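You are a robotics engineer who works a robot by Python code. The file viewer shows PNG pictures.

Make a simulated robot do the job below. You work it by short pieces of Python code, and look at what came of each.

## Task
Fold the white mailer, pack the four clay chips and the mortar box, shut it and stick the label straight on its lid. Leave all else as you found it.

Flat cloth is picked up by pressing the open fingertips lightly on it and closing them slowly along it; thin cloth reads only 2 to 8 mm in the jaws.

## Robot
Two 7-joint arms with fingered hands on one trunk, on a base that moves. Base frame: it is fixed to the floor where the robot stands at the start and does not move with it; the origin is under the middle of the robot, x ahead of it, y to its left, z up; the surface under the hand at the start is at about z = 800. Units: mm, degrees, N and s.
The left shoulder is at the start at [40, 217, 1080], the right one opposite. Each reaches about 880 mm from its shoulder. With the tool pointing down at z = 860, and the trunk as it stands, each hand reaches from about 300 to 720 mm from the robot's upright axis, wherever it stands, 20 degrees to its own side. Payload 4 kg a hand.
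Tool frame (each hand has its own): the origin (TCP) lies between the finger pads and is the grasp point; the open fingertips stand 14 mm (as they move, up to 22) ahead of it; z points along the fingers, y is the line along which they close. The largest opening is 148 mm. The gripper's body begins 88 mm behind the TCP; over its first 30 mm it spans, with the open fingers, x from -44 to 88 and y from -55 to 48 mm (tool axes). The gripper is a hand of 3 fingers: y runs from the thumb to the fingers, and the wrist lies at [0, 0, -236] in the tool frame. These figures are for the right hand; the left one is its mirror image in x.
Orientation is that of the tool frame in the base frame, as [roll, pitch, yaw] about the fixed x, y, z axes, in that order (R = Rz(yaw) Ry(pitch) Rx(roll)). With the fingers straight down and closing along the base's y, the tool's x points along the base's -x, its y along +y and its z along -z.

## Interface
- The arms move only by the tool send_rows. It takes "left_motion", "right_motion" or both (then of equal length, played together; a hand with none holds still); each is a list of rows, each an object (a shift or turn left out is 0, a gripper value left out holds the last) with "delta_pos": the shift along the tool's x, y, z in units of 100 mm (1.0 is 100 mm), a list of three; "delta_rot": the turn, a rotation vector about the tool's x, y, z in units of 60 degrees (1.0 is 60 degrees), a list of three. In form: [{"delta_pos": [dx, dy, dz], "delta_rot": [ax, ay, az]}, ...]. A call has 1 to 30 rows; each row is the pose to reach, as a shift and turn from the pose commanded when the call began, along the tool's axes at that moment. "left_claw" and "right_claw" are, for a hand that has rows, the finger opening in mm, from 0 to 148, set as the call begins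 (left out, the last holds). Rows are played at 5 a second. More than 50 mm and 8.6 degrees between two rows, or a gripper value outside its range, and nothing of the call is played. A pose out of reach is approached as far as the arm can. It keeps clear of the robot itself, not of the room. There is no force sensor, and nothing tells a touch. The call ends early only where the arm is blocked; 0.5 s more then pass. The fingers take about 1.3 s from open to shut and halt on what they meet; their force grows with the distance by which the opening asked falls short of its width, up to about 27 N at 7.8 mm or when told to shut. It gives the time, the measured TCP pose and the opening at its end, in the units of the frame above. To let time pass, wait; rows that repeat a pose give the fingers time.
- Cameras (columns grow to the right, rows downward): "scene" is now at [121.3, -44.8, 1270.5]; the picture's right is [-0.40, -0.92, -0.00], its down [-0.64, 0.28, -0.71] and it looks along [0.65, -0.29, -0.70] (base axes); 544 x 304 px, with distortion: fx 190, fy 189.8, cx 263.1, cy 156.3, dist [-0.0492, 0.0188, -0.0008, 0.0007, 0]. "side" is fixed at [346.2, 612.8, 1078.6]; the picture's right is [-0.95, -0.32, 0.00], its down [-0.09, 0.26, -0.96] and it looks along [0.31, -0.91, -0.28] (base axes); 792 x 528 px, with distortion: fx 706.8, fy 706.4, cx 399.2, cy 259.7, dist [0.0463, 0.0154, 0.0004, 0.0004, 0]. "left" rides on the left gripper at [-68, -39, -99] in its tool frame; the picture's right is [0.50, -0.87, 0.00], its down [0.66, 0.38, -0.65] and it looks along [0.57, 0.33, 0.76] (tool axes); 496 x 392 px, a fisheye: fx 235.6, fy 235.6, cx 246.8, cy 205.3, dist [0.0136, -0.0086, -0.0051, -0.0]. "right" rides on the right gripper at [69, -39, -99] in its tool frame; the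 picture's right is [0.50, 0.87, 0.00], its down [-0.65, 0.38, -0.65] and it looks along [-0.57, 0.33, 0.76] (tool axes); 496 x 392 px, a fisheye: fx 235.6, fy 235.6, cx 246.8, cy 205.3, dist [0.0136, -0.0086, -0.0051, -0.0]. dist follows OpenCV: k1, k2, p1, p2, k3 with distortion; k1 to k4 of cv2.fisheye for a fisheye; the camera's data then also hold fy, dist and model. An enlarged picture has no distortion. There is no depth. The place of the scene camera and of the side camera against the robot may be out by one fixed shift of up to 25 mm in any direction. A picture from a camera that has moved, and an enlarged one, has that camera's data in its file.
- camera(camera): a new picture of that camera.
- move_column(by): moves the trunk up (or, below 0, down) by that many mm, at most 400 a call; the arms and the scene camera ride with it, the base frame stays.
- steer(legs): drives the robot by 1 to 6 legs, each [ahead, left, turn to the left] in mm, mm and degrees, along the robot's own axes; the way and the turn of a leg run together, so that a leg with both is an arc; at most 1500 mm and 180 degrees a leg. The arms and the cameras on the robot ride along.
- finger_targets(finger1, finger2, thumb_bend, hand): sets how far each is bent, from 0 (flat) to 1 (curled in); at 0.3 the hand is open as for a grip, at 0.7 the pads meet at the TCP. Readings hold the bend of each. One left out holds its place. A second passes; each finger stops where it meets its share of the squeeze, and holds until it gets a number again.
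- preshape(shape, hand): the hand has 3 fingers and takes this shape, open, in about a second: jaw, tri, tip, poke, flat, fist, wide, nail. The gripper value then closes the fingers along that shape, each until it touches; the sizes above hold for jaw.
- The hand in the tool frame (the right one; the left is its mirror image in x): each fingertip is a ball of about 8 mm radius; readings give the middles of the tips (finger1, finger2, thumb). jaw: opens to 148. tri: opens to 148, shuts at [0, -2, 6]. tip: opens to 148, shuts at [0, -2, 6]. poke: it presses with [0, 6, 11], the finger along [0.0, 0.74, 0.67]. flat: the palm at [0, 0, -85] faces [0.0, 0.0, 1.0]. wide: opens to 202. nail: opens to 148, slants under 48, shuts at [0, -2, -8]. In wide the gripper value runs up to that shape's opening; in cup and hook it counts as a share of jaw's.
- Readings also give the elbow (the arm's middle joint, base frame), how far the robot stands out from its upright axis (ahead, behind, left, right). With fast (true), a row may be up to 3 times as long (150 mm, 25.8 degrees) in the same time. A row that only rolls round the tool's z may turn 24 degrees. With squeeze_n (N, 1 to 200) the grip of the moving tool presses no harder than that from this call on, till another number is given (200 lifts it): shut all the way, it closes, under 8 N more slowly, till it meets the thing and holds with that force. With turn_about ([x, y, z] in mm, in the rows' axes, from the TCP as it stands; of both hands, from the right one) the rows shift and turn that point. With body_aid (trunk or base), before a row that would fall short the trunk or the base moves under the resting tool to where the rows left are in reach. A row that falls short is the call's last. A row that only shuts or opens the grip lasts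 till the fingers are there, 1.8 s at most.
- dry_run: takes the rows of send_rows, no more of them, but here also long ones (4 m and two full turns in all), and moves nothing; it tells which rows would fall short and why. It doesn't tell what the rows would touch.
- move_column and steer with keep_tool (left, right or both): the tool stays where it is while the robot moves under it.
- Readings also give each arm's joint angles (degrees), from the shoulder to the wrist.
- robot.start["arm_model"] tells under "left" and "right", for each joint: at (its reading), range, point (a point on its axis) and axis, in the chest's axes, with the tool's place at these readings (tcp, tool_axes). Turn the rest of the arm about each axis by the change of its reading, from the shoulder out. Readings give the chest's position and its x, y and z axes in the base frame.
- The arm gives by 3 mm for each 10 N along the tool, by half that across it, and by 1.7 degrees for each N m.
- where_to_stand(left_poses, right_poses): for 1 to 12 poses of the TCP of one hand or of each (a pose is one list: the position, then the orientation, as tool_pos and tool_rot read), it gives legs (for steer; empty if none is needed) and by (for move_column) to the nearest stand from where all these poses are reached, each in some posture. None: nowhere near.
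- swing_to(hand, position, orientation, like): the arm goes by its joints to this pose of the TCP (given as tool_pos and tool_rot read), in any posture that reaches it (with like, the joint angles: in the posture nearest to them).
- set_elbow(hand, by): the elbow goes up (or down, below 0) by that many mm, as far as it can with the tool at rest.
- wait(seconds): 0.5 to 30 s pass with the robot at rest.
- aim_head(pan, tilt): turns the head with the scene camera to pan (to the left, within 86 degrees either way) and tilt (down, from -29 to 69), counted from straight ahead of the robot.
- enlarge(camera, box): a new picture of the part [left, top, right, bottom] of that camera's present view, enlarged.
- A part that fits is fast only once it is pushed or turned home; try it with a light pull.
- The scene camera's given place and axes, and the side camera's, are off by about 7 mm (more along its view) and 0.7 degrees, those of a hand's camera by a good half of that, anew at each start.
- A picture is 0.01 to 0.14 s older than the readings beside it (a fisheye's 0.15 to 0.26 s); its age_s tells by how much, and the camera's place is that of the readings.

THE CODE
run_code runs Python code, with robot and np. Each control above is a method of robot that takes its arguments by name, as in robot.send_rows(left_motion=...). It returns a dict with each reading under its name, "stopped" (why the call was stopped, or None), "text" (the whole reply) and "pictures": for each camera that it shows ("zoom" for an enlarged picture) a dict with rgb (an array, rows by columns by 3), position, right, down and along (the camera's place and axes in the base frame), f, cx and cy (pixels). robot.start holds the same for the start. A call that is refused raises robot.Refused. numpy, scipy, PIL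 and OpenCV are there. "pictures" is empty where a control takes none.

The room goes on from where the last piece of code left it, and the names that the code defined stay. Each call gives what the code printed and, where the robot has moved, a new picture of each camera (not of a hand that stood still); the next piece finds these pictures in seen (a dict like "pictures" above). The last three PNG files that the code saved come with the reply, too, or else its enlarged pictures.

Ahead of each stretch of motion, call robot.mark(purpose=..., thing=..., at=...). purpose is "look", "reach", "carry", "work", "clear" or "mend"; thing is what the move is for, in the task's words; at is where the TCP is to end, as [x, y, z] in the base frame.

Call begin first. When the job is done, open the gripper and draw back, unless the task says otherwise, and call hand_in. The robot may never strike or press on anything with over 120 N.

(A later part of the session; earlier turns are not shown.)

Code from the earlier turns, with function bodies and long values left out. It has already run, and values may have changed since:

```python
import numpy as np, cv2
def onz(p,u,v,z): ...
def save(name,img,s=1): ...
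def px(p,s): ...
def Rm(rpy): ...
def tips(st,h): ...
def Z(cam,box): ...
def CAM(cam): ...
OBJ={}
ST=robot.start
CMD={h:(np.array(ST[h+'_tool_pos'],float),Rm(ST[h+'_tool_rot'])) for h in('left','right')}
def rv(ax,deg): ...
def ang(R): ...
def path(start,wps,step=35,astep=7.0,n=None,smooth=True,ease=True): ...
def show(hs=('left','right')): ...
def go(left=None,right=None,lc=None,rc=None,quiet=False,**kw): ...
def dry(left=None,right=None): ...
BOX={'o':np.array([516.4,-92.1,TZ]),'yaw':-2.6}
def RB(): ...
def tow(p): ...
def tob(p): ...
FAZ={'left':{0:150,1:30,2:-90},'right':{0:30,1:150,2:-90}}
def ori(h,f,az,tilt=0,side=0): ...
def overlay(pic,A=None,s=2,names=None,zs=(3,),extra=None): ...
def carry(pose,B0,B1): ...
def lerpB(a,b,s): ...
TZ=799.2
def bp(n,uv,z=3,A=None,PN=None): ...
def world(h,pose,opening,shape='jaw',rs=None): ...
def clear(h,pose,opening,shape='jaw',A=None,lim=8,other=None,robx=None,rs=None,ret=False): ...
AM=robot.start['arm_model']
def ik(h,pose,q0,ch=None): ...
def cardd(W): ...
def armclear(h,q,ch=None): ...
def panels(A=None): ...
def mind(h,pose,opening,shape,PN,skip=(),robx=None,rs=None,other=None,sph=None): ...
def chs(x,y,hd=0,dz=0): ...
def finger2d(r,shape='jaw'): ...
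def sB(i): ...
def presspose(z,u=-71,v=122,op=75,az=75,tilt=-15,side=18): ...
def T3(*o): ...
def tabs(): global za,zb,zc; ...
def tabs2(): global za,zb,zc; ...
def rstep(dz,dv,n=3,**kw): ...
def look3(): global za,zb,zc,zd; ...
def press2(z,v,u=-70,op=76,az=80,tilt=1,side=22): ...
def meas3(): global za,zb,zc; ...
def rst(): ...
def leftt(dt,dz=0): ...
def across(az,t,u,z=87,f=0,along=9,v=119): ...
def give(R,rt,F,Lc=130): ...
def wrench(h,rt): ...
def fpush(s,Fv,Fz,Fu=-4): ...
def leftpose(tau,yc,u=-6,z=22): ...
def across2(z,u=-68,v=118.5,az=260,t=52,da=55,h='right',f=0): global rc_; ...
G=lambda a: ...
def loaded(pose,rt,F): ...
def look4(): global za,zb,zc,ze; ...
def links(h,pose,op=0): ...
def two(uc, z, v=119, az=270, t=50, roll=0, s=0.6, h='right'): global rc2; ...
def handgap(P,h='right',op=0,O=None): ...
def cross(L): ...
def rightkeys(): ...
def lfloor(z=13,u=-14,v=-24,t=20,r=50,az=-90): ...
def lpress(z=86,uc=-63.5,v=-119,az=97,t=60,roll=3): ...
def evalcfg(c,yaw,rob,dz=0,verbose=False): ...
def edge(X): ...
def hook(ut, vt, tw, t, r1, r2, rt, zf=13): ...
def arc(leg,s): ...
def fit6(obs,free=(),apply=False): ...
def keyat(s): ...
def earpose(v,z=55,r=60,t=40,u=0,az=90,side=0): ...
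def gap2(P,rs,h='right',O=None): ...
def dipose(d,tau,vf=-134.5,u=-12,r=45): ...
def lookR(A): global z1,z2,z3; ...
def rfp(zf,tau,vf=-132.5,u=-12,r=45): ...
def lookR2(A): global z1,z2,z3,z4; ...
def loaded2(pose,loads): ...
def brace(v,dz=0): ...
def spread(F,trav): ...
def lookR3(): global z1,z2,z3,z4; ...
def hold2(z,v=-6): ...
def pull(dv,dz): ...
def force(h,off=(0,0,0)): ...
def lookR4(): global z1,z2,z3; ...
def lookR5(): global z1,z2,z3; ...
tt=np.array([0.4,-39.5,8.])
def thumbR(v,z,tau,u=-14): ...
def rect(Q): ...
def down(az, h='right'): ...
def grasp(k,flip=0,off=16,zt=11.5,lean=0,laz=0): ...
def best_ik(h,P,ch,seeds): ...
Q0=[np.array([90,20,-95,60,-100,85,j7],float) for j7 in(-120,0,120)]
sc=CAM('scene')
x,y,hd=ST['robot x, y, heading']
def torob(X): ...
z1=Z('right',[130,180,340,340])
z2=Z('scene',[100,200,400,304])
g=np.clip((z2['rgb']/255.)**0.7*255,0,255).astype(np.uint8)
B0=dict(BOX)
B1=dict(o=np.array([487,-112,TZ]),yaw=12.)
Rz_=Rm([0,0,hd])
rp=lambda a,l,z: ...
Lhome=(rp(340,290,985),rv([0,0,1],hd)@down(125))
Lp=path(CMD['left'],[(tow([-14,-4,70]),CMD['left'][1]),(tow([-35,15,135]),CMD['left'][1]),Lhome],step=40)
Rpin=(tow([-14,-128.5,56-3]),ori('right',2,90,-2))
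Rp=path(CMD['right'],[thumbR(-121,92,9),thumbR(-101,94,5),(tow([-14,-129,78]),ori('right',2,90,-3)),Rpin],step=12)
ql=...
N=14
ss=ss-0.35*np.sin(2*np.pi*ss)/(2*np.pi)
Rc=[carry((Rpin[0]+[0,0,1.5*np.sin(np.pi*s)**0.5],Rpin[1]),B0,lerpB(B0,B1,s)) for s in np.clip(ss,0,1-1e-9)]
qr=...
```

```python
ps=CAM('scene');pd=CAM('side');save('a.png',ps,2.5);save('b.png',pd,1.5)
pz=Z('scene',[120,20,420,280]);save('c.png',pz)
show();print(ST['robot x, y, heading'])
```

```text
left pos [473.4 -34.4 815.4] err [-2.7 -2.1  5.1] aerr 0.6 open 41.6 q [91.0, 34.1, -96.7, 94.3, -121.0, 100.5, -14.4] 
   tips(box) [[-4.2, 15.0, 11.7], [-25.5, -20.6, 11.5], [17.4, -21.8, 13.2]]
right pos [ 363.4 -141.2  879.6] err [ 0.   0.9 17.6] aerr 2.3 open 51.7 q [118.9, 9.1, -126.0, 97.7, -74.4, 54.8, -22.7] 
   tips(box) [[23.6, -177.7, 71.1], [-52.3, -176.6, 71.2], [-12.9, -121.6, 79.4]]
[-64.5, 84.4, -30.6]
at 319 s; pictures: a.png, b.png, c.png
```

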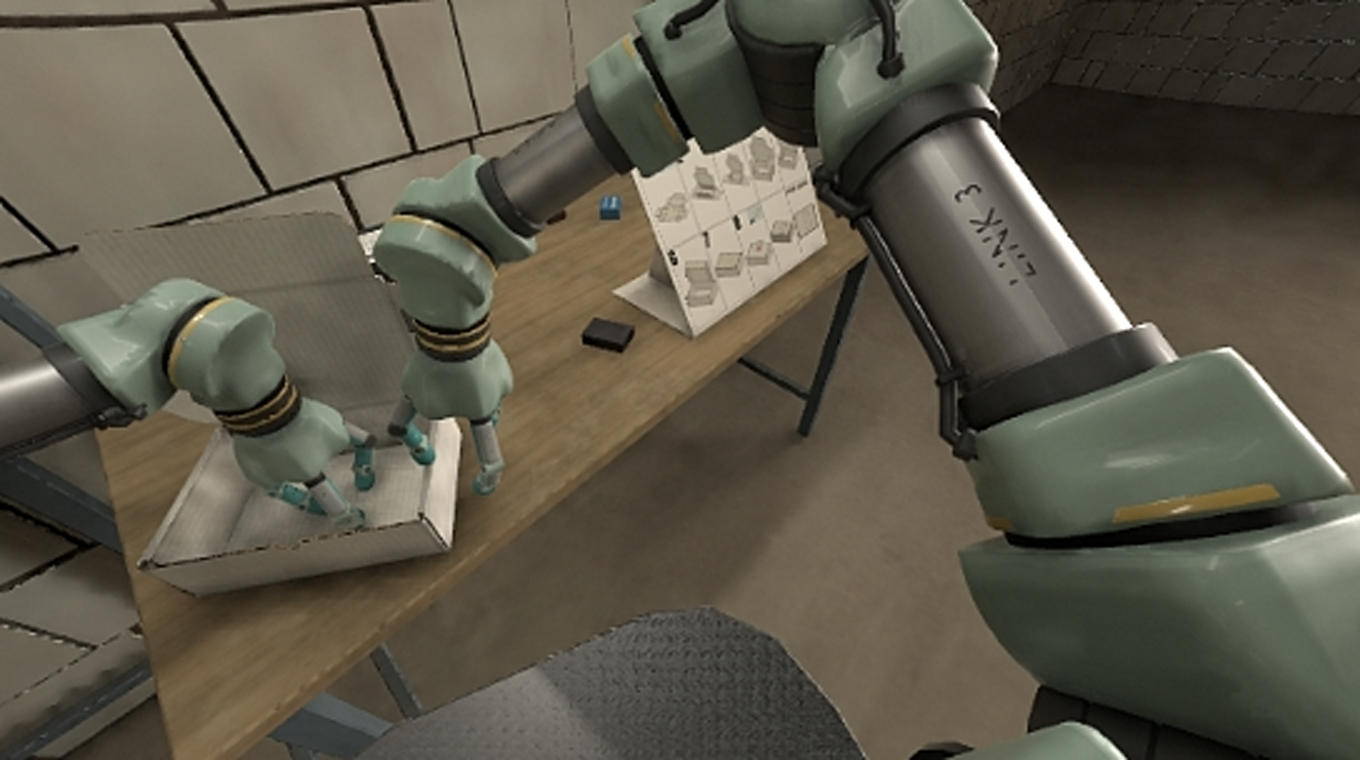

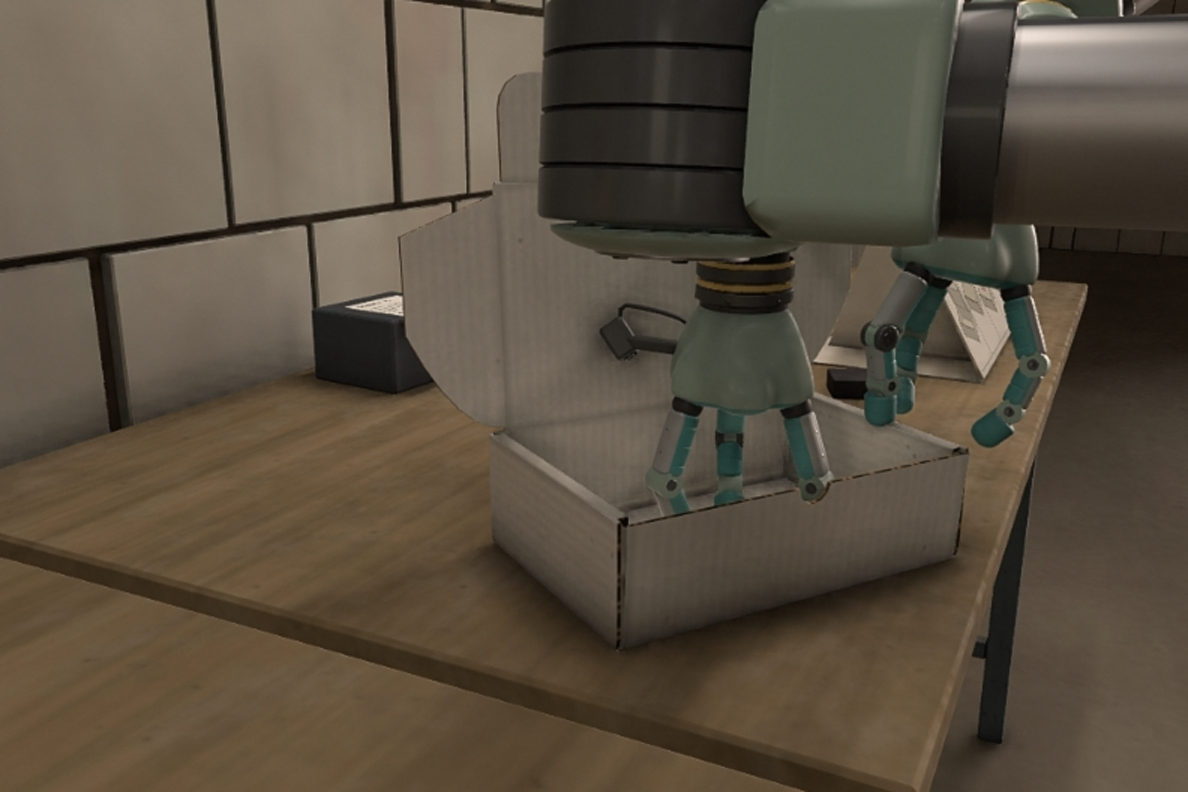

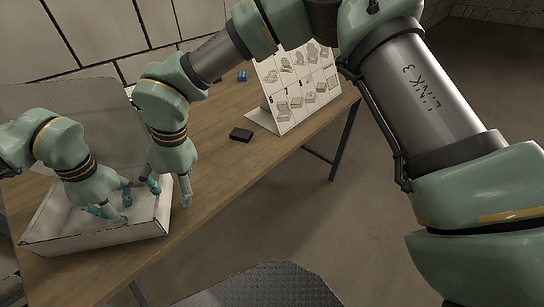

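```python
p1=Z('scene',[262,70,342,136]);save('a.png',p1,3)
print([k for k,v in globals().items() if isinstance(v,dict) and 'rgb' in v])
```

```text
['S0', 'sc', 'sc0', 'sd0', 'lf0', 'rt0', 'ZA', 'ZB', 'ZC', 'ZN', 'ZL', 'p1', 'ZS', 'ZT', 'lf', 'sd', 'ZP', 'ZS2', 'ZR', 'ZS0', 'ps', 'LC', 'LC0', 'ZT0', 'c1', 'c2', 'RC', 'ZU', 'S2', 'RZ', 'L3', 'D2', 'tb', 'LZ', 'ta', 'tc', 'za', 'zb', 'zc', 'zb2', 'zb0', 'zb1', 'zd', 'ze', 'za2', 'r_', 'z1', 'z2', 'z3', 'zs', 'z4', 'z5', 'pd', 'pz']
at 319 s; pictures: a.png
```

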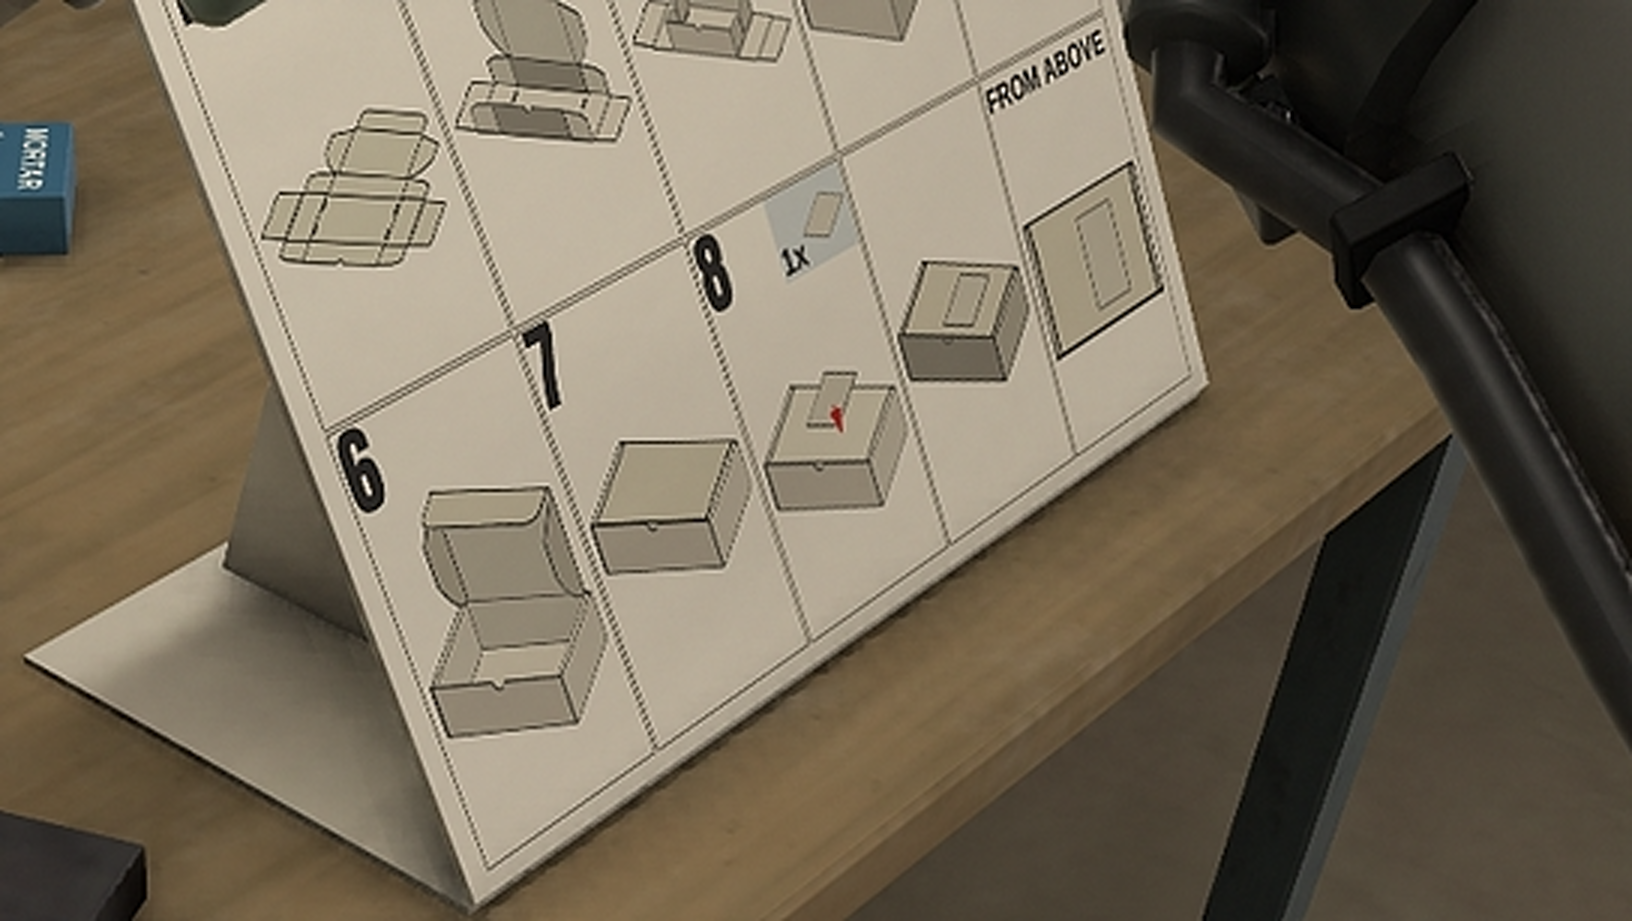

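```python
print(FAZ,tt)
print('Rpin',tob(Rpin[0]),(RB().T@Rpin[1]).round(2))
print('Rp',[tob(p[0]).round().tolist() for p in Rp])
print('Lp',[tob(p[0]).round().tolist() for p in Lp])
print(Lhome,B0,B1)
for r in (8,12,20,30,40,46,58,82): print(r,np.round(finger2d(r)).tolist())
print(ST['right_fingertips'],ST.keys())
```

```text
{'left': {0: 150, 1: 30, 2: -90}, 'right': {0: 30, 1: 150, 2: -90}} [  0.4 -39.5   8. ]
Rpin [ -14.  -128.5   53. ] [[ 1. -0.  0.]
 [-0. -1.  0.]
 [-0. -0. -1.]]
Rp [[-13.0, -162.0, 72.0], [-13.0, -162.0, 80.0], [-13.0, -162.0, 88.0], [-13.0, -157.0, 93.0], [-13.0, -142.0, 95.0], [-14.0, -133.0, 88.0], [-14.0, -129.0, 77.0], [-14.0, -129.0, 68.0], [-14.0, -129.0, 60.0], [-14.0, -128.0, 53.0]]
Lp [[-7.0, -6.0, 33.0], [-12.0, -5.0, 58.0], [-18.0, -1.0, 89.0], [-30.0, 10.0, 127.0], [-49.0, 24.0, 148.0], [-78.0, 37.0, 164.0], [-113.0, 47.0, 175.0], [-148.0, 56.0, 182.0], [-179.0, 64.0, 185.0], [-207.0, 70.0, 186.0]]
(array([375.8, 160.9, 985. ]), array([[-1. , -0.1, -0. ],
       [-0.1,  1. ,  0. ],
       [ 0. ,  0. , -1. ]])) {'o': array([481.8, -30.8, 799.2]), 'yaw': np.float64(-42.31362961143013)} {'o': array([ 487. , -112. ,  799.2]), 'yaw': 12.0}
8 [[36.0, -89.0], [41.0, -38.0], [25.0, -9.0], [8.0, 6.0]]
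12 [[36.0, -89.0], [45.0, -39.0], [28.0, -10.0], [12.0, 6.0]]
20 [[36.0, -89.0], [51.0, -40.0], [35.0, -11.0], [20.0, 6.0]]
30 [[36.0, -89.0], [57.0, -42.0], [44.0, -12.0], [30.0, 6.0]]
40 [[36.0, -89.0], [62.0, -45.0], [51.0, -13.0], [40.0, 6.0]]
46 [[36.0, -89.0], [65.0, -46.0], [56.0, -14.0], [46.0, 6.0]]
58 [[36.0, -89.0], [68.0, -49.0], [64.0, -16.0], [58.0, 6.0]]
82 [[36.0, -89.0], [66.0, -47.0], [78.0, -16.0], [82.0, 6.0]]
[[36.7, 18.1, 5.8], [-39.2, 16.7, 5.5], [0.5, -38.6, 9.4]] dict_keys(['stopped', 'text', 't', 'left_tool_pos', 'left_tool_rot', 'left_opening', 'left_shape', 'left_bend', 'left_fingertips', 'left_joint angles', 'left_elbow', 'right_tool_pos', 'right_tool_rot', 'right_opening', 'right_shape', 'right_bend', 'right_fingertips', 'right_joint angles', 'right_elbow', 'trunk travel left (down, up)', 'robot x, y, heading', 'stands out', 'chest position', 'chest axes', 'head pan, tilt', 'pictures', 'arm_model', "left joints allow a turn about the tool's z of", "right joints allow a turn about the tool's z of"])
at 319 s; pictures: none, as the robot has not moved
```

```python
B0=dict(BOX)
def pinchR(lean,u=-14,z=55,v=-124.5):
    R=RB()@rv([0,1,0],-lean)@np.array([[1,0,0],[0,-1,0],[0,0,-1.]])
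    return (tow([u,v,z])-R@np.array([0,-2,6.]),R)
q0=np.array(ST['right_joint angles'])
for lean in (12,20):
    P=pinchR(lean,z=50);print('lean',lean,'z axis',(RB().T@P[1])[:,2].round(2),clear('right',P,10,lim=25),'|',clear('right',P,50,lim=25))
    for tgt in ((487,-112,12),(480,-100,8),(490,-100,15)):
        B1=dict(o=np.array([tgt[0],tgt[1],TZ]),yaw=tgt[2]);q=ik('right',P,q0)[0];out=[]
        for s in np.linspace(0,1,6):
            Pk=carry(P,B0,lerpB(B0,B1,s));q,e=ik('right',Pk,q);out.append((int(q[3]),round(e,1)))
        print(tgt,out,q.round())
```

```text
lean 12 z axis [ 0.2  0.  -1. ] eFR:tip2=-1.2 eFR:tip1=1.7 eBR:f0_2=5.5 eBR:tip0=6.2 oR:tip0=-1.6 oR:tip1=-1.6 sR:f0_2=5.7 sR:f0_1=7.9 iR:tip2=-4.4 iR:f2_2=-0.1 | eFR:tip1=11.6 eFR:f1_2=12.8 eBR:tip0=11.6 eBR:f0_2=12.8 oR:tip0=8.3 oR:tip1=8.3 sR:f0_2=12.2 sR:tip0=16 iR:tip0=14.8 iR:tip1=14.8
(487, -112, 12) [(92, np.float64(0.0)), (89, np.float64(0.0)), (83, np.float64(0.0)), (75, np.float64(0.0)), (65, np.float64(0.0)), (51, np.float64(0.0))] [ 104.   -0. -126.   51.  -75.   72. -111.]
(480, -100, 8) [(92, np.float64(0.0)), (89, np.float64(0.0)), (85, np.float64(0.0)), (78, np.float64(0.0)), (70, np.float64(0.0)), (60, np.float64(0.0))] [ 106.    1. -127.   60.  -76.   67.  -99.]
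(490, -100, 15) [(92, np.float64(0.0)), (88, np.float64(0.0)), (82, np.float64(0.0)), (73, np.float64(0.0)), (62, np.float64(0.0)), (46, np.float64(0.0))] [ 102.   -3. -125.   47.  -75.   74. -116.]
lean 20 z axis [ 0.3 -0.  -0.9] F:f1_1=22.6 F:f1_0=22.7 eFR:tip2=-1.2 eFR:tip1=1.7 eBR:f0_2=6.3 eBR:tip0=6.6 oR:tip0=-1.6 oR:tip1=-1.6 sR:f0_2=4.6 sR:f0_1=8.8 iR:tip2=-4.4 iR:f2_2=-0.1 | F:f1_1=23.4 F:f1_0=23.6 eFR:tip1=11.6 eFR:f1_2=12.8 eBR:tip0=11.6 eBR:f0_2=13 oR:tip1=8.3 oR:tip0=8.3 sR:f0_2=10.8 sR:tip0=13.4 iR:tip1=14.8 iR:tip0=14.8
(487, -112, 12) [(98, np.float64(0.0)), (96, np.float64(0.0)), (92, np.float64(0.0)), (85, np.float64(0.0)), (76, np.float64(0.0)), (64, np.float64(0.0))] [ 105.    6. -124.   65.  -78.   57.  -98.]
(480, -100, 8) [(98, np.float64(0.0)), (97, np.float64(0.0)), (94, np.float64(0.0)), (88, np.float64(0.0)), (81, np.float64(0.0)), (72, np.float64(0.0))] [ 108.    7. -127.   72.  -80.   54.  -86.]
(490, -100, 15) [(98, np.float64(0.0)), (96, np.float64(0.0)), (91, np.float64(0.0)), (84, np.float64(0.0)), (74, np.float64(0.0)), (61, np.float64(0.0))] [ 104.    4. -123.   61.  -77.   59. -103.]
at 319 s; pictures: none, as the robot has not moved
```

```python
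print(ST['stands out'],ST['trunk travel left (down, up)'],ST['chest position'],ST['right_elbow'],ST['left_elbow'])
B1=dict(o=np.array([487,-112,TZ]),yaw=12.)
BOX.update(B1)
def place(v,z,u=0,off=16,flip=0):
    R=down(BOX['yaw']+90+180*flip);return (tow([u,v,z])-R@np.array([0,-off,6.]),R)
for k in ('mortar','brown','yellow','red','black'):
    c,a,l,w=rect(OBJ[k]);print(k,c.round(),round(a),round(l),round(w))
    for fl in (0,1):
        P=grasp(k,fl);W,r,nm=world('right',P,100)
        print('   flip',fl,'az',round((a+90+180*fl+180)%360-180),'card',round((cardd(W)-r).min()),clear('right',P,100,lim=40).replace('table','T'))
for v in (-56,-45,24,40):
    for z in (14.5,):
        P=place(v,z,u=-5);print(v,z,clear('right',P,0,rs=[38,38,55],lim=14))
BOX.update(B0)
```

```text
[630.0, 276.0, 466.0, 318.0] [-251.0, 255.0] [-64.6, 84.5, 1079.5] [124.2, -317.1, 1240.8] [441.6, 245.5, 1081.9]
mortar [ 713. -793.  824.] 126 66 44
   flip 0 az -144 card 160 T:tip0=3.5 T:tip1=3.5
   flip 1 az 36 card 168 T:tip0=3.5 T:tip1=3.5
brown [ 815. -697.  819.] 170 70 49
   flip 0 az -100 card 263 T:tip0=3.5 T:tip1=3.5 wall:cam=23.2
   flip 1 az 80 card 252 T:tip0=3.5 T:tip1=3.5
yellow [ 790. -540.  819.] 59 70 46
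   flip 0 az 149 card 209 T:tip0=3.5 T:tip1=3.5
   flip 1 az -31 card 240 T:tip0=3.5 T:tip1=3.5
red [ 702. -324.  819.] 138 68 47
   flip 0 az -132 card 250 T:tip0=3.5 T:tip1=3.5
   flip 1 az 48 card 246 T:tip0=3.5 T:tip1=3.5 dR:cam=11.3
black [ 422. -446.  818.] 16 69 46
   flip 0 az 106 card 28 T:tip0=3.5 T:tip1=3.5
   flip 1 az -74 card 17 T:tip0=3.5 T:tip1=3.5
-56 14.5 table:tip0=6.5 table:tip1=6.5 base:tip0=3.4 base:tip1=3.4 eFR:f2_1=5.5 eFR:f2_2=9.5 eBR:f2_1=10.4 eBR:f2_2=12.7 oR:f2_1=7.2 oR:f2_0=12.5 sR:f2_1=1.9 sR:f2_0=6 iR:f2_1=0.7 iR:f2_0=6
-45 14.5 table:tip0=6.5 table:tip1=6.5 base:tip0=3.4 base:tip1=3.4 sR:f2_1=12.2 iR:f2_1=11.6
24 14.5 table:tip0=6.5 table:tip1=6.5 base:tip0=3.4 base:tip1=3.4
40 14.5 table:tip0=6.5 table:tip1=6.5 base:tip0=3.4 base:tip1=3.4
at 319 s; pictures: none, as the robot has not moved
```

```python
B1=dict(o=np.array([481,-100,TZ]),yaw=12.);BOX.update(B1)
bel=np.array([(237,12),(224,-100),(193,-139),(165,-149),(105,-164),(-100,-164),(224,110),(193,145),(165,155),(105,168)],float)
def bellyclear(x,y,hd): return edge(np.c_[bel,np.zeros(len(bel))]@Rm([0,0,hd]).T+[x,y,0]).min()
G={'brown':grasp('brown',1),'yellow':grasp('yellow',0),'red':grasp('red',1),'mortar':grasp('mortar',1,zt=13)}
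qs=np.array([95,25,-100,90,-100,95,-60.])
for (x_,y_,hd_,dz_) in [(20,-470,65,120),(30,-470,70,120),(30,-500,65,120),(30,-500,75,120),(50,-480,80,120),(60,-470,85,120),(30,-500,70,80),(30,-500,70,160)]:
    ch=chs(x_,y_,hd_,dz_);s='%s belly %d '%((x_,y_,hd_,dz_),bellyclear(x_,y_,hd_))
    for k,P in list(G.items())+[('pl',place(42,14.5,-5)),('pr',place(-42,14.5,-5)),('ph',place(42,110,-15))]:
        q,e=ik('right',P,qs,ch);s+='| %s j4 %d j7 %d e%.0f c%d'%(k,q[3],q[6],e,armclear('right',q,ch)['card'])
    print(s)
BOX.update(B0)
print(AM['right']['range'],np.round(AM['right']['point']),np.round(AM['right']['axis'],2),AM['right']['at'])
```

```text
(20, -470, 65, 120) belly 46 | brown j4 43 j7 -79 e1 c78| yellow j4 70 j7 -143 e0 c117| red j4 79 j7 -171 e6 c91| mortar j4 89 j7 -171 e51 c130| pl j4 84 j7 -171 e24 c174| pr j4 96 j7 -171 e10 c159| ph j4 93 j7 -171 e28 c186
(30, -470, 70, 120) belly 45 | brown j4 47 j7 -82 e0 c84| yellow j4 75 j7 -147 e0 c123| red j4 83 j7 -171 e1 c88| mortar j4 90 j7 -171 e51 c131| pl j4 87 j7 -171 e16 c176| pr j4 100 j7 -171 e3 c158| ph j4 96 j7 -171 e20 c183
(30, -500, 65, 120) belly 32 | brown j4 52 j7 -79 e0 c91| yellow j4 14 j7 -114 e55 c25| red j4 77 j7 -171 e3 c84| mortar j4 92 j7 -171 e43 c130| pl j4 79 j7 -171 e29 c157| pr j4 92 j7 -171 e14 c149| ph j4 88 j7 -171 e32 c172
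(30, -500, 75, 120) belly 48 | brown j4 50 j7 -82 e0 c88| yellow j4 76 j7 -146 e0 c123| red j4 82 j7 -171 e1 c83| mortar j4 69 j7 -67 e0 c113| pl j4 86 j7 -171 e18 c170| pr j4 98 j7 -171 e5 c152| ph j4 94 j7 -171 e22 c179
(50, -480, 80, 120) belly 39 | brown j4 54 j7 -92 e0 c94| yellow j4 81 j7 -153 e0 c127| red j4 92 j7 -169 e0 c76| mortar j4 68 j7 -90 e0 c77| pl j4 92 j7 -171 e4 c173| pr j4 107 j7 -171 e0 c137| ph j4 101 j7 -171 e9 c178
(60, -470, 85, 120) belly 29 | brown j4 52 j7 -112 e0 c81| yellow j4 83 j7 -157 e0 c133| red j4 96 j7 -167 e0 c89| mortar j4 64 j7 -87 e0 c52| pl j4 99 j7 -171 e0 c169| pr j4 114 j7 -166 e0 c147| ph j4 106 j7 -171 e1 c183
(30, -500, 70, 80) belly 41 | brown j4 56 j7 -80 e0 c71| yellow j4 78 j7 -142 e0 c99| red j4 83 j7 -171 e3 c56| mortar j4 96 j7 -171 e49 c111| pl j4 86 j7 -171 e25 c141| pr j4 99 j7 -171 e12 c126| ph j4 93 j7 -171 e32 c151
(30, -500, 70, 160) belly 41 | brown j4 48 j7 -82 e3 c110| yellow j4 71 j7 -144 e0 c140| red j4 75 j7 -171 e1 c109| mortar j4 87 j7 -171 e43 c149| pl j4 78 j7 -171 e22 c185| pr j4 91 j7 -171 e7 c175| ph j4 88 j7 -171 e24 c201
[[-66.0, 170.0], [-23.0, 147.0], [-147.0, 147.0], [2.0, 144.0], [-164.0, 164.0], [-164.0, 164.0], [-172.0, 172.0]] [[  36. -144.    1.]
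 [  36. -214.    1.]
 [  48. -323.   -5.]
 [ 105. -574.   -9.]
 [ 182. -538.   28.]
 [ 306. -412.   96.]
 [ 307. -412.   41.]] [[ 0.  -1.   0. ]
 [-0.5 -0.  -0.9]
 [ 0.1 -1.  -0.1]
 [-0.4 -0.1  0.9]
 [ 0.7  0.7  0.4]
 [ 0.2  0.8 -0.5]
 [ 0.  -0.  -1. ]] [60.38, 82.56, -37.02, 127.34, -135.18, 143.8, 78.33]
at 319 s; pictures: none, as the robot has not moved
```

```python
BOX.update(B0)
def pinchR(lean,u=-10,z=52,v=-124.5,up=0):
    R=RB()@rv([0,1,0],-lean)@np.array([[1,0,0],[0,-1,0],[0,0,-1.]])
    return (tow([u,v,z])-R@np.array([0,-4.2,6.+up])-np.array([-1,1,3.3]),R)
Rpin=pinchR(14)
w1=(tow([-13,-161,90]),CMD['right'][1])
w2=(tow([-18,-140,95]),pinchR(10)[1])
Rp=path(CMD['right'],[w1,w2,pinchR(14,up=22),Rpin],step=14,astep=6,n=10)
for i,(a,b) in enumerate(zip(Rp,Lp)):
    Lw_=world('left',b,44)
    print(i,tob(a[0]).round(),clear('right',(a[0]+[-1,1,3.3],a[1]),60,lim=7,other=Lw_),'||',clear('left',b,44,lim=7))
n=12;ss=np.arange(1,n+1)/n;ss=ss-0.6*np.sin(2*np.pi*ss)/(2*np.pi)
Rs_=[carry(Rpin,B0,lerpB(B0,B1,s)) for s in ss]
print(len(Rp),len(Lp),max(ang(Rs_[i][1].T@Rs_[i+1][1]) for i in range(n-1)))
r=dry(right=Rp+Rs_,left=Lp);print({k:v for k,v in r.items() if k not in('text','pictures')})
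```

```text
0 [ -13. -162.   72.] eFR:tip2=2.2 oR:tip2=-6.8 oR:f2_2=-0.5 sR:tip2=-7.4 sR:f2_2=-1.5 iR:tip2=-4.2 iR:f2_2=-1.3 || lid:cam=1.5
1 [ -13. -162.   82.] oR:tip2=2.5 sR:tip2=2.3 iR:tip2=3.1 || 
2 [ -13. -161.   90.]  || 
3 [ -14. -156.   93.]  || 
4 [ -17. -145.   95.]  || 
5 [ -18. -137.   93.]  || 
6 [ -16. -130.   80.]  || 
7 [ -14. -128.   70.]  || 
8 [ -12. -128.   62.]  || 
9 [ -10. -129.   55.]  || 
10 10 7.119420589928951
every row is in reach
left fingertips at the last pose, as now bent (base frame): [[393.0, 174.0, 981.0], [351.0, 170.0, 981.0], [376.0, 135.0, 981.0]]
right fingertips at the last pose, as now bent (base frame): [[537.0, -236.0, 860.0], [464.0, -252.0, 842.0], [491.0, -190.0, 848.0]]
{'stopped': None, 'every row is in reach': '', 'left fingertips at the last pose, as now bent (base frame)': [[393.0, 174.0, 981.0], [351.0, 170.0, 981.0], [376.0, 135.0, 981.0]], 'right fingertips at the last pose, as now bent (base frame)': [[537.0, -236.0, 860.0], [464.0, -252.0, 842.0], [491.0, -190.0, 848.0]]}
at 319 s; pictures: scene, side
```

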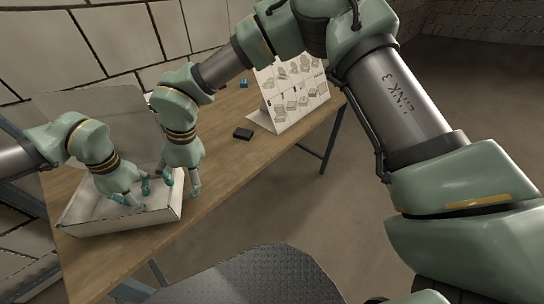

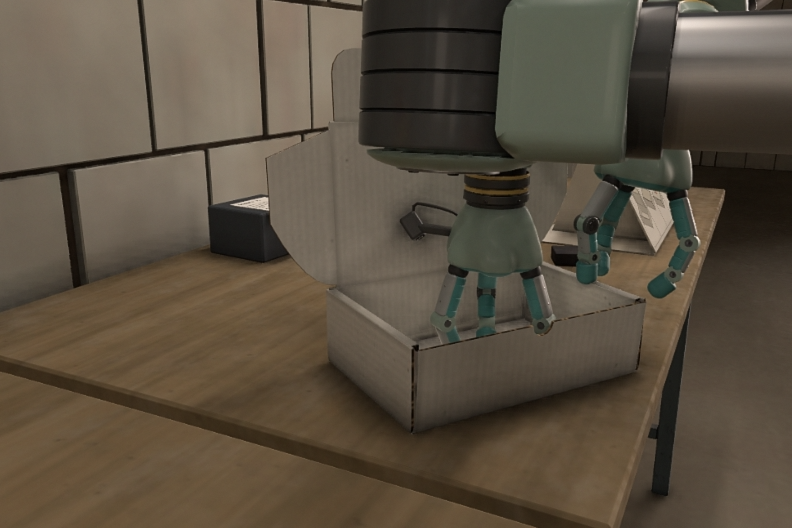

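```python
robot.mark(purpose='reach',thing='white mailer (its right wall)',at=[float(v) for v in Rpin[0]])
r=go(left=Lp,right=Rp,rc=60)
zs=Z('side',[280,200,720,460]);save('a.png',overlay(zs,s=1,names=['F','oL','oR','iR','base']))
rz=CAM('right');save('b.png',rz,2)
```

```text
t 322.1
left pos [373.8 161.7 983.7] err [-2.   0.8 -1.3] aerr 0.2 open 44.0 q [118.1, 63.3, -93.6, 130.1, -108.2, 121.7, -28.7] 
   tips(box) [[-202.2, 99.0, 178.2], [-237.0, 60.2, 178.8], [-187.6, 48.9, 178.6]]
right pos [ 387.5 -117.7  857.5] err [-0.2  1.6  3.8] aerr 0.3 open 60.1 q [120.3, -6.1, -128.5, 94.9, -89.3, 61.8, -6.3] 
   tips(box) [[22.9, -146.1, 60.3], [-41.5, -147.0, 45.4], [-9.3, -89.6, 52.7]]
at 322 s; pictures: scene, right, left, side, a.png, b.png
```

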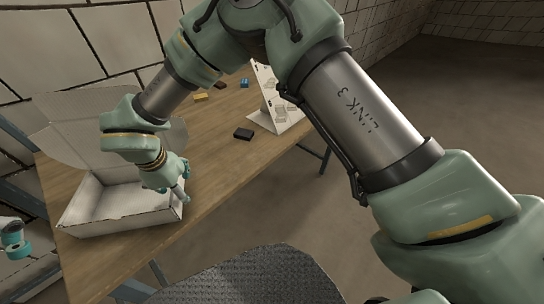

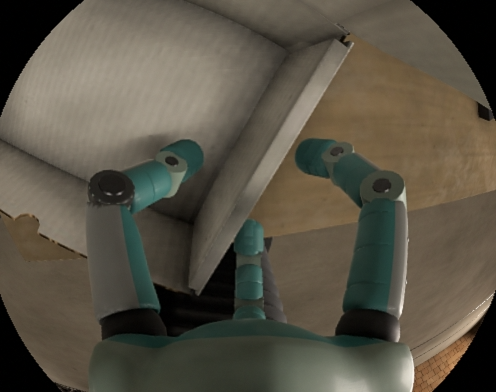

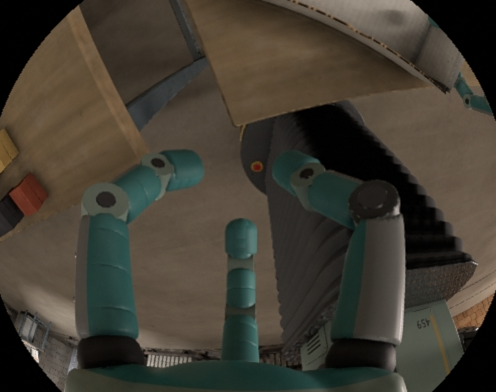

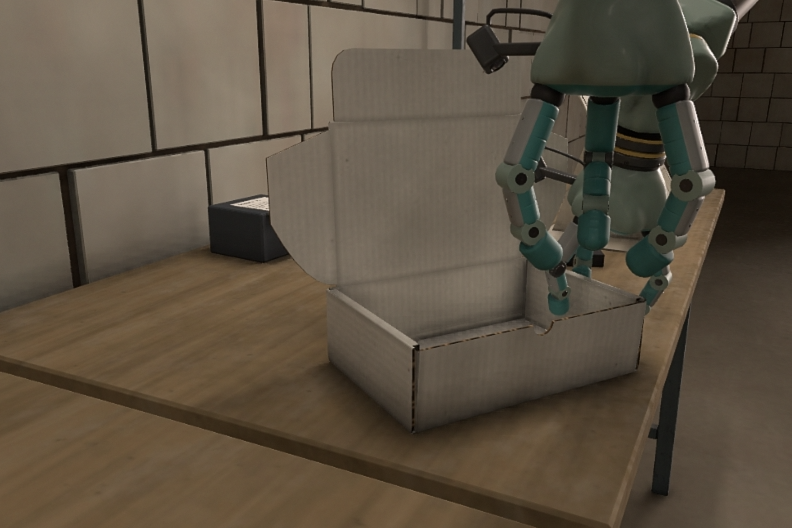

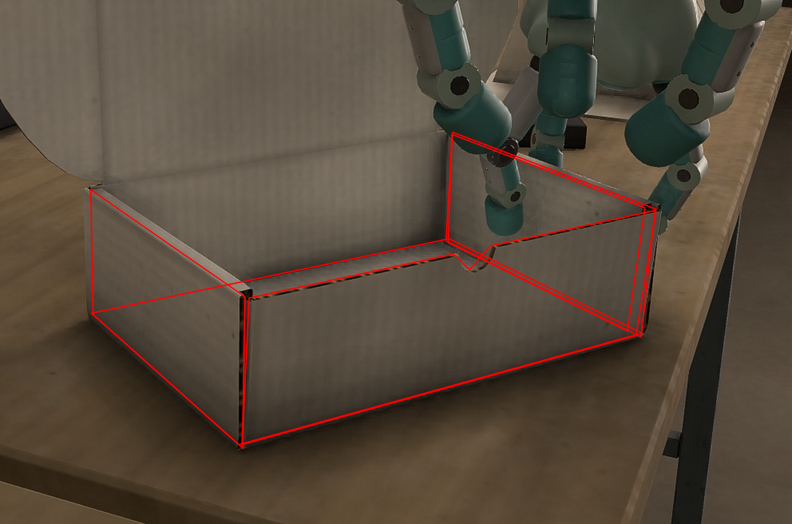

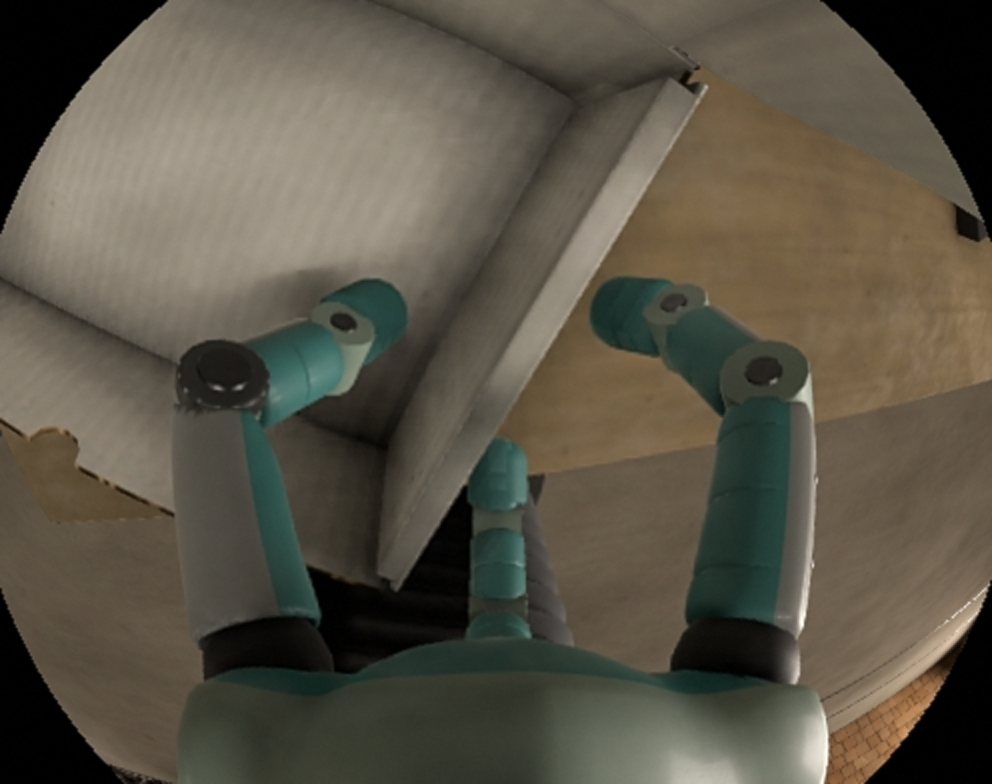

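```python
Rs_=[(lambda P:(P[0]+[0,0,1.5*min(1,3*s)],P[1]))(carry(Rpin,B0,lerpB(B0,B1,s))) for s in ss]
robot.mark(purpose='carry',thing='white mailer',at=[float(v) for v in Rs_[-1][0]])
r=go(right=[Rpin]+Rs_,rc=0,squeeze_n=10)
BOX.update(B1);eu,ev,ez=RB().T
print(np.round(tob(tips(ST,'right')),1),ST['right_elbow'])
zs=Z('side',[230,30,700,400]);save('a.png',overlay(zs,s=1.5,names=['F','oL','oR','iR','base','lid','dL','dR','tuck']))
```

```text
t 326.4
right pos [ 498.1 -229.   858.4] err [ 0.1 -1.   3.2] aerr 0.3 open 12.5 q [105.2, 2.6, -122.6, 60.0, -79.7, 67.7, -102.5] 
   tips(box) [[154.9, -131.7, 56.5], [145.6, -141.1, 52.8], [132.4, -124.5, 53.6]]
[[  -1.5 -135.1   56.5]
 [ -14.6 -133.    52.8]
 [  -8.7 -112.6   53.6]] [171.1, -294.4, 1163.4]
at 326 s; pictures: scene, right, side, a.png
```

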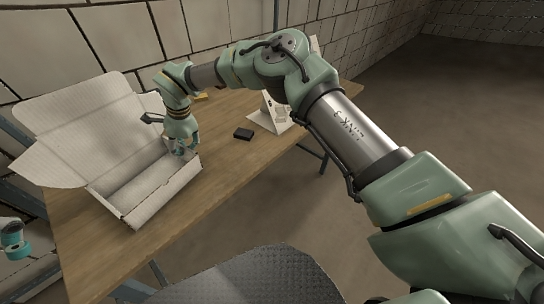

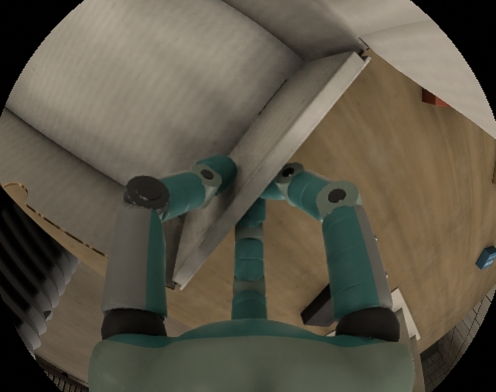

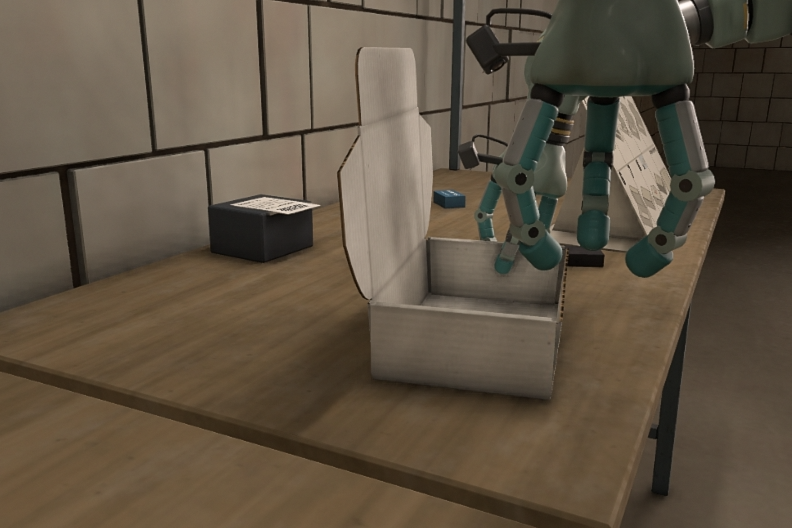

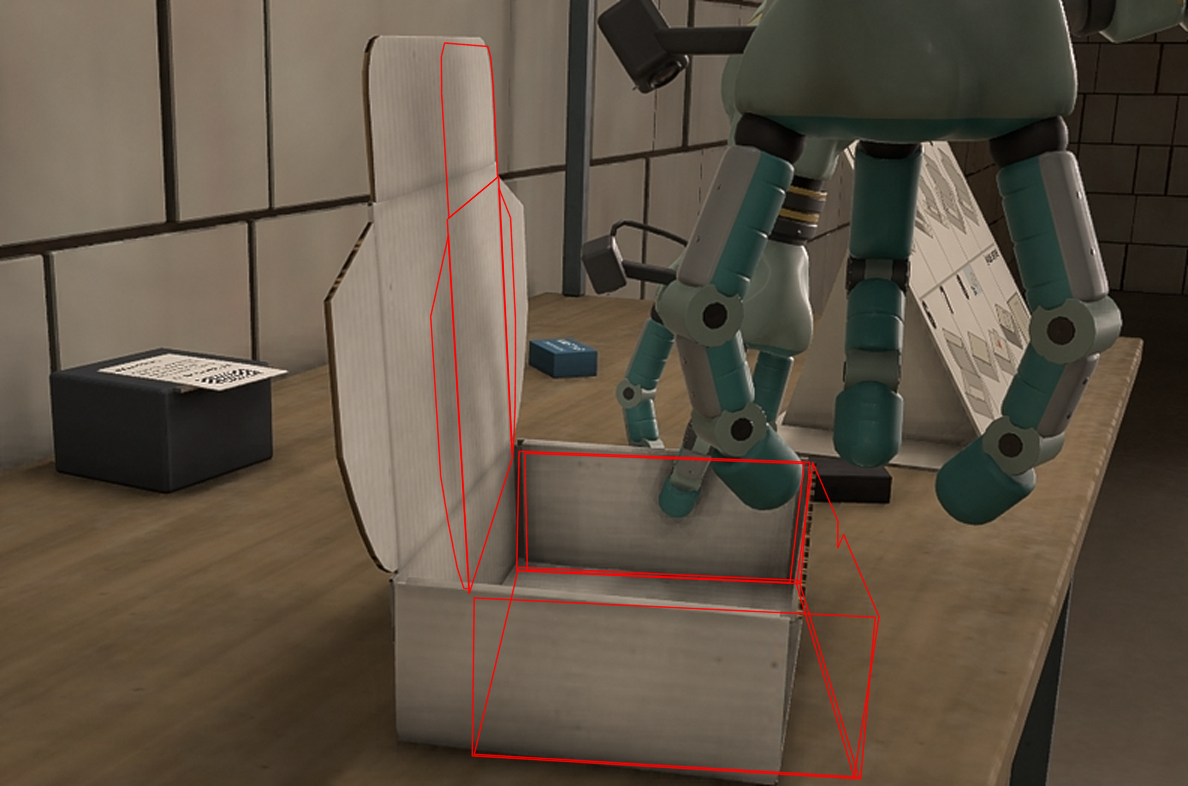

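```python
PN=panels()
for n in ('oL','oR','F','B','lid','tuck','dL','dR'): print(n,np.round(PN[n][1],1).tolist(), '->',np.round(bp(n,PN[n][1],0)).tolist()[:4])
zs2=Z('side',[330,220,600,410]);save('a.png',zs2,2)
zc_=Z('scene',[10,60,230,240]);save('b.png',zc_,3)
```

```text
oL [[-82.0, 124.6], [-82.0, 197.0], [82.0, 197.0], [82.0, 124.6]] -> [[-82.0, 127.0, 2.0], [-82.0, 127.0, 74.0], [82.0, 127.0, 74.0], [82.0, 127.0, 2.0]]
oR [[-82.0, -124.6], [-82.0, -197.0], [82.0, -197.0], [82.0, -124.6]] -> [[-82.0, -127.0, 2.0], [-82.0, -127.0, 74.0], [82.0, -127.0, 74.0], [82.0, -127.0, 2.0]]
F [[-81.0, -122.0], [-81.0, 122.0], [-153.3, 122.0], [-153.3, 11.0], [-143.0, 0.0], [-153.3, -11.0], [-153.3, -122.0]] -> [[-83.0, -122.0, 1.0], [-83.0, 122.0, 1.0], [-87.0, 122.0, 74.0], [-87.0, 11.0, 74.0]]
B [[81.0, -122.0], [81.0, 122.0], [152.0, 122.0], [152.0, -122.0]] -> [[83.0, -122.0, 1.0], [83.0, 122.0, 1.0], [88.0, 122.0, 72.0], [88.0, -122.0, 72.0]]
lid [[152.0, -114.0], [152.0, 114.0], [309.5, 114.0], [309.5, -114.0]] -> [[88.0, -114.0, 72.0], [88.0, 114.0, 72.0], [99.0, 114.0, 230.0], [99.0, -114.0, 230.0]]
tuck [[309.5, -108.5], [309.5, 108.5], [358.0, 108.5], [371.5, 103.0], [377.0, 90.0], [377.0, -90.0], [371.5, -103.0], [358.0, -108.5]] -> [[99.0, -109.0, 230.0], [99.0, 109.0, 230.0], [102.0, 109.0, 279.0], [103.0, 103.0, 292.0]]
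dL [[154.0, 113.5], [160.0, 130.0], [175.0, 147.0], [200.0, 165.0], [221.0, 177.0], [281.0, 177.0], [303.0, 113.5]] -> [[89.0, 114.0, 74.0], [89.0, 131.0, 80.0], [90.0, 148.0, 96.0], [92.0, 166.0, 121.0]]
dR [[154.0, -113.5], [160.0, -130.0], [175.0, -147.0], [200.0, -165.0], [221.0, -177.0], [281.0, -177.0], [303.0, -113.5]] -> [[89.0, -114.0, 74.0], [89.0, -131.0, 80.0], [90.0, -148.0, 96.0], [92.0, -166.0, 121.0]]
at 326 s; pictures: a.png, b.png
```

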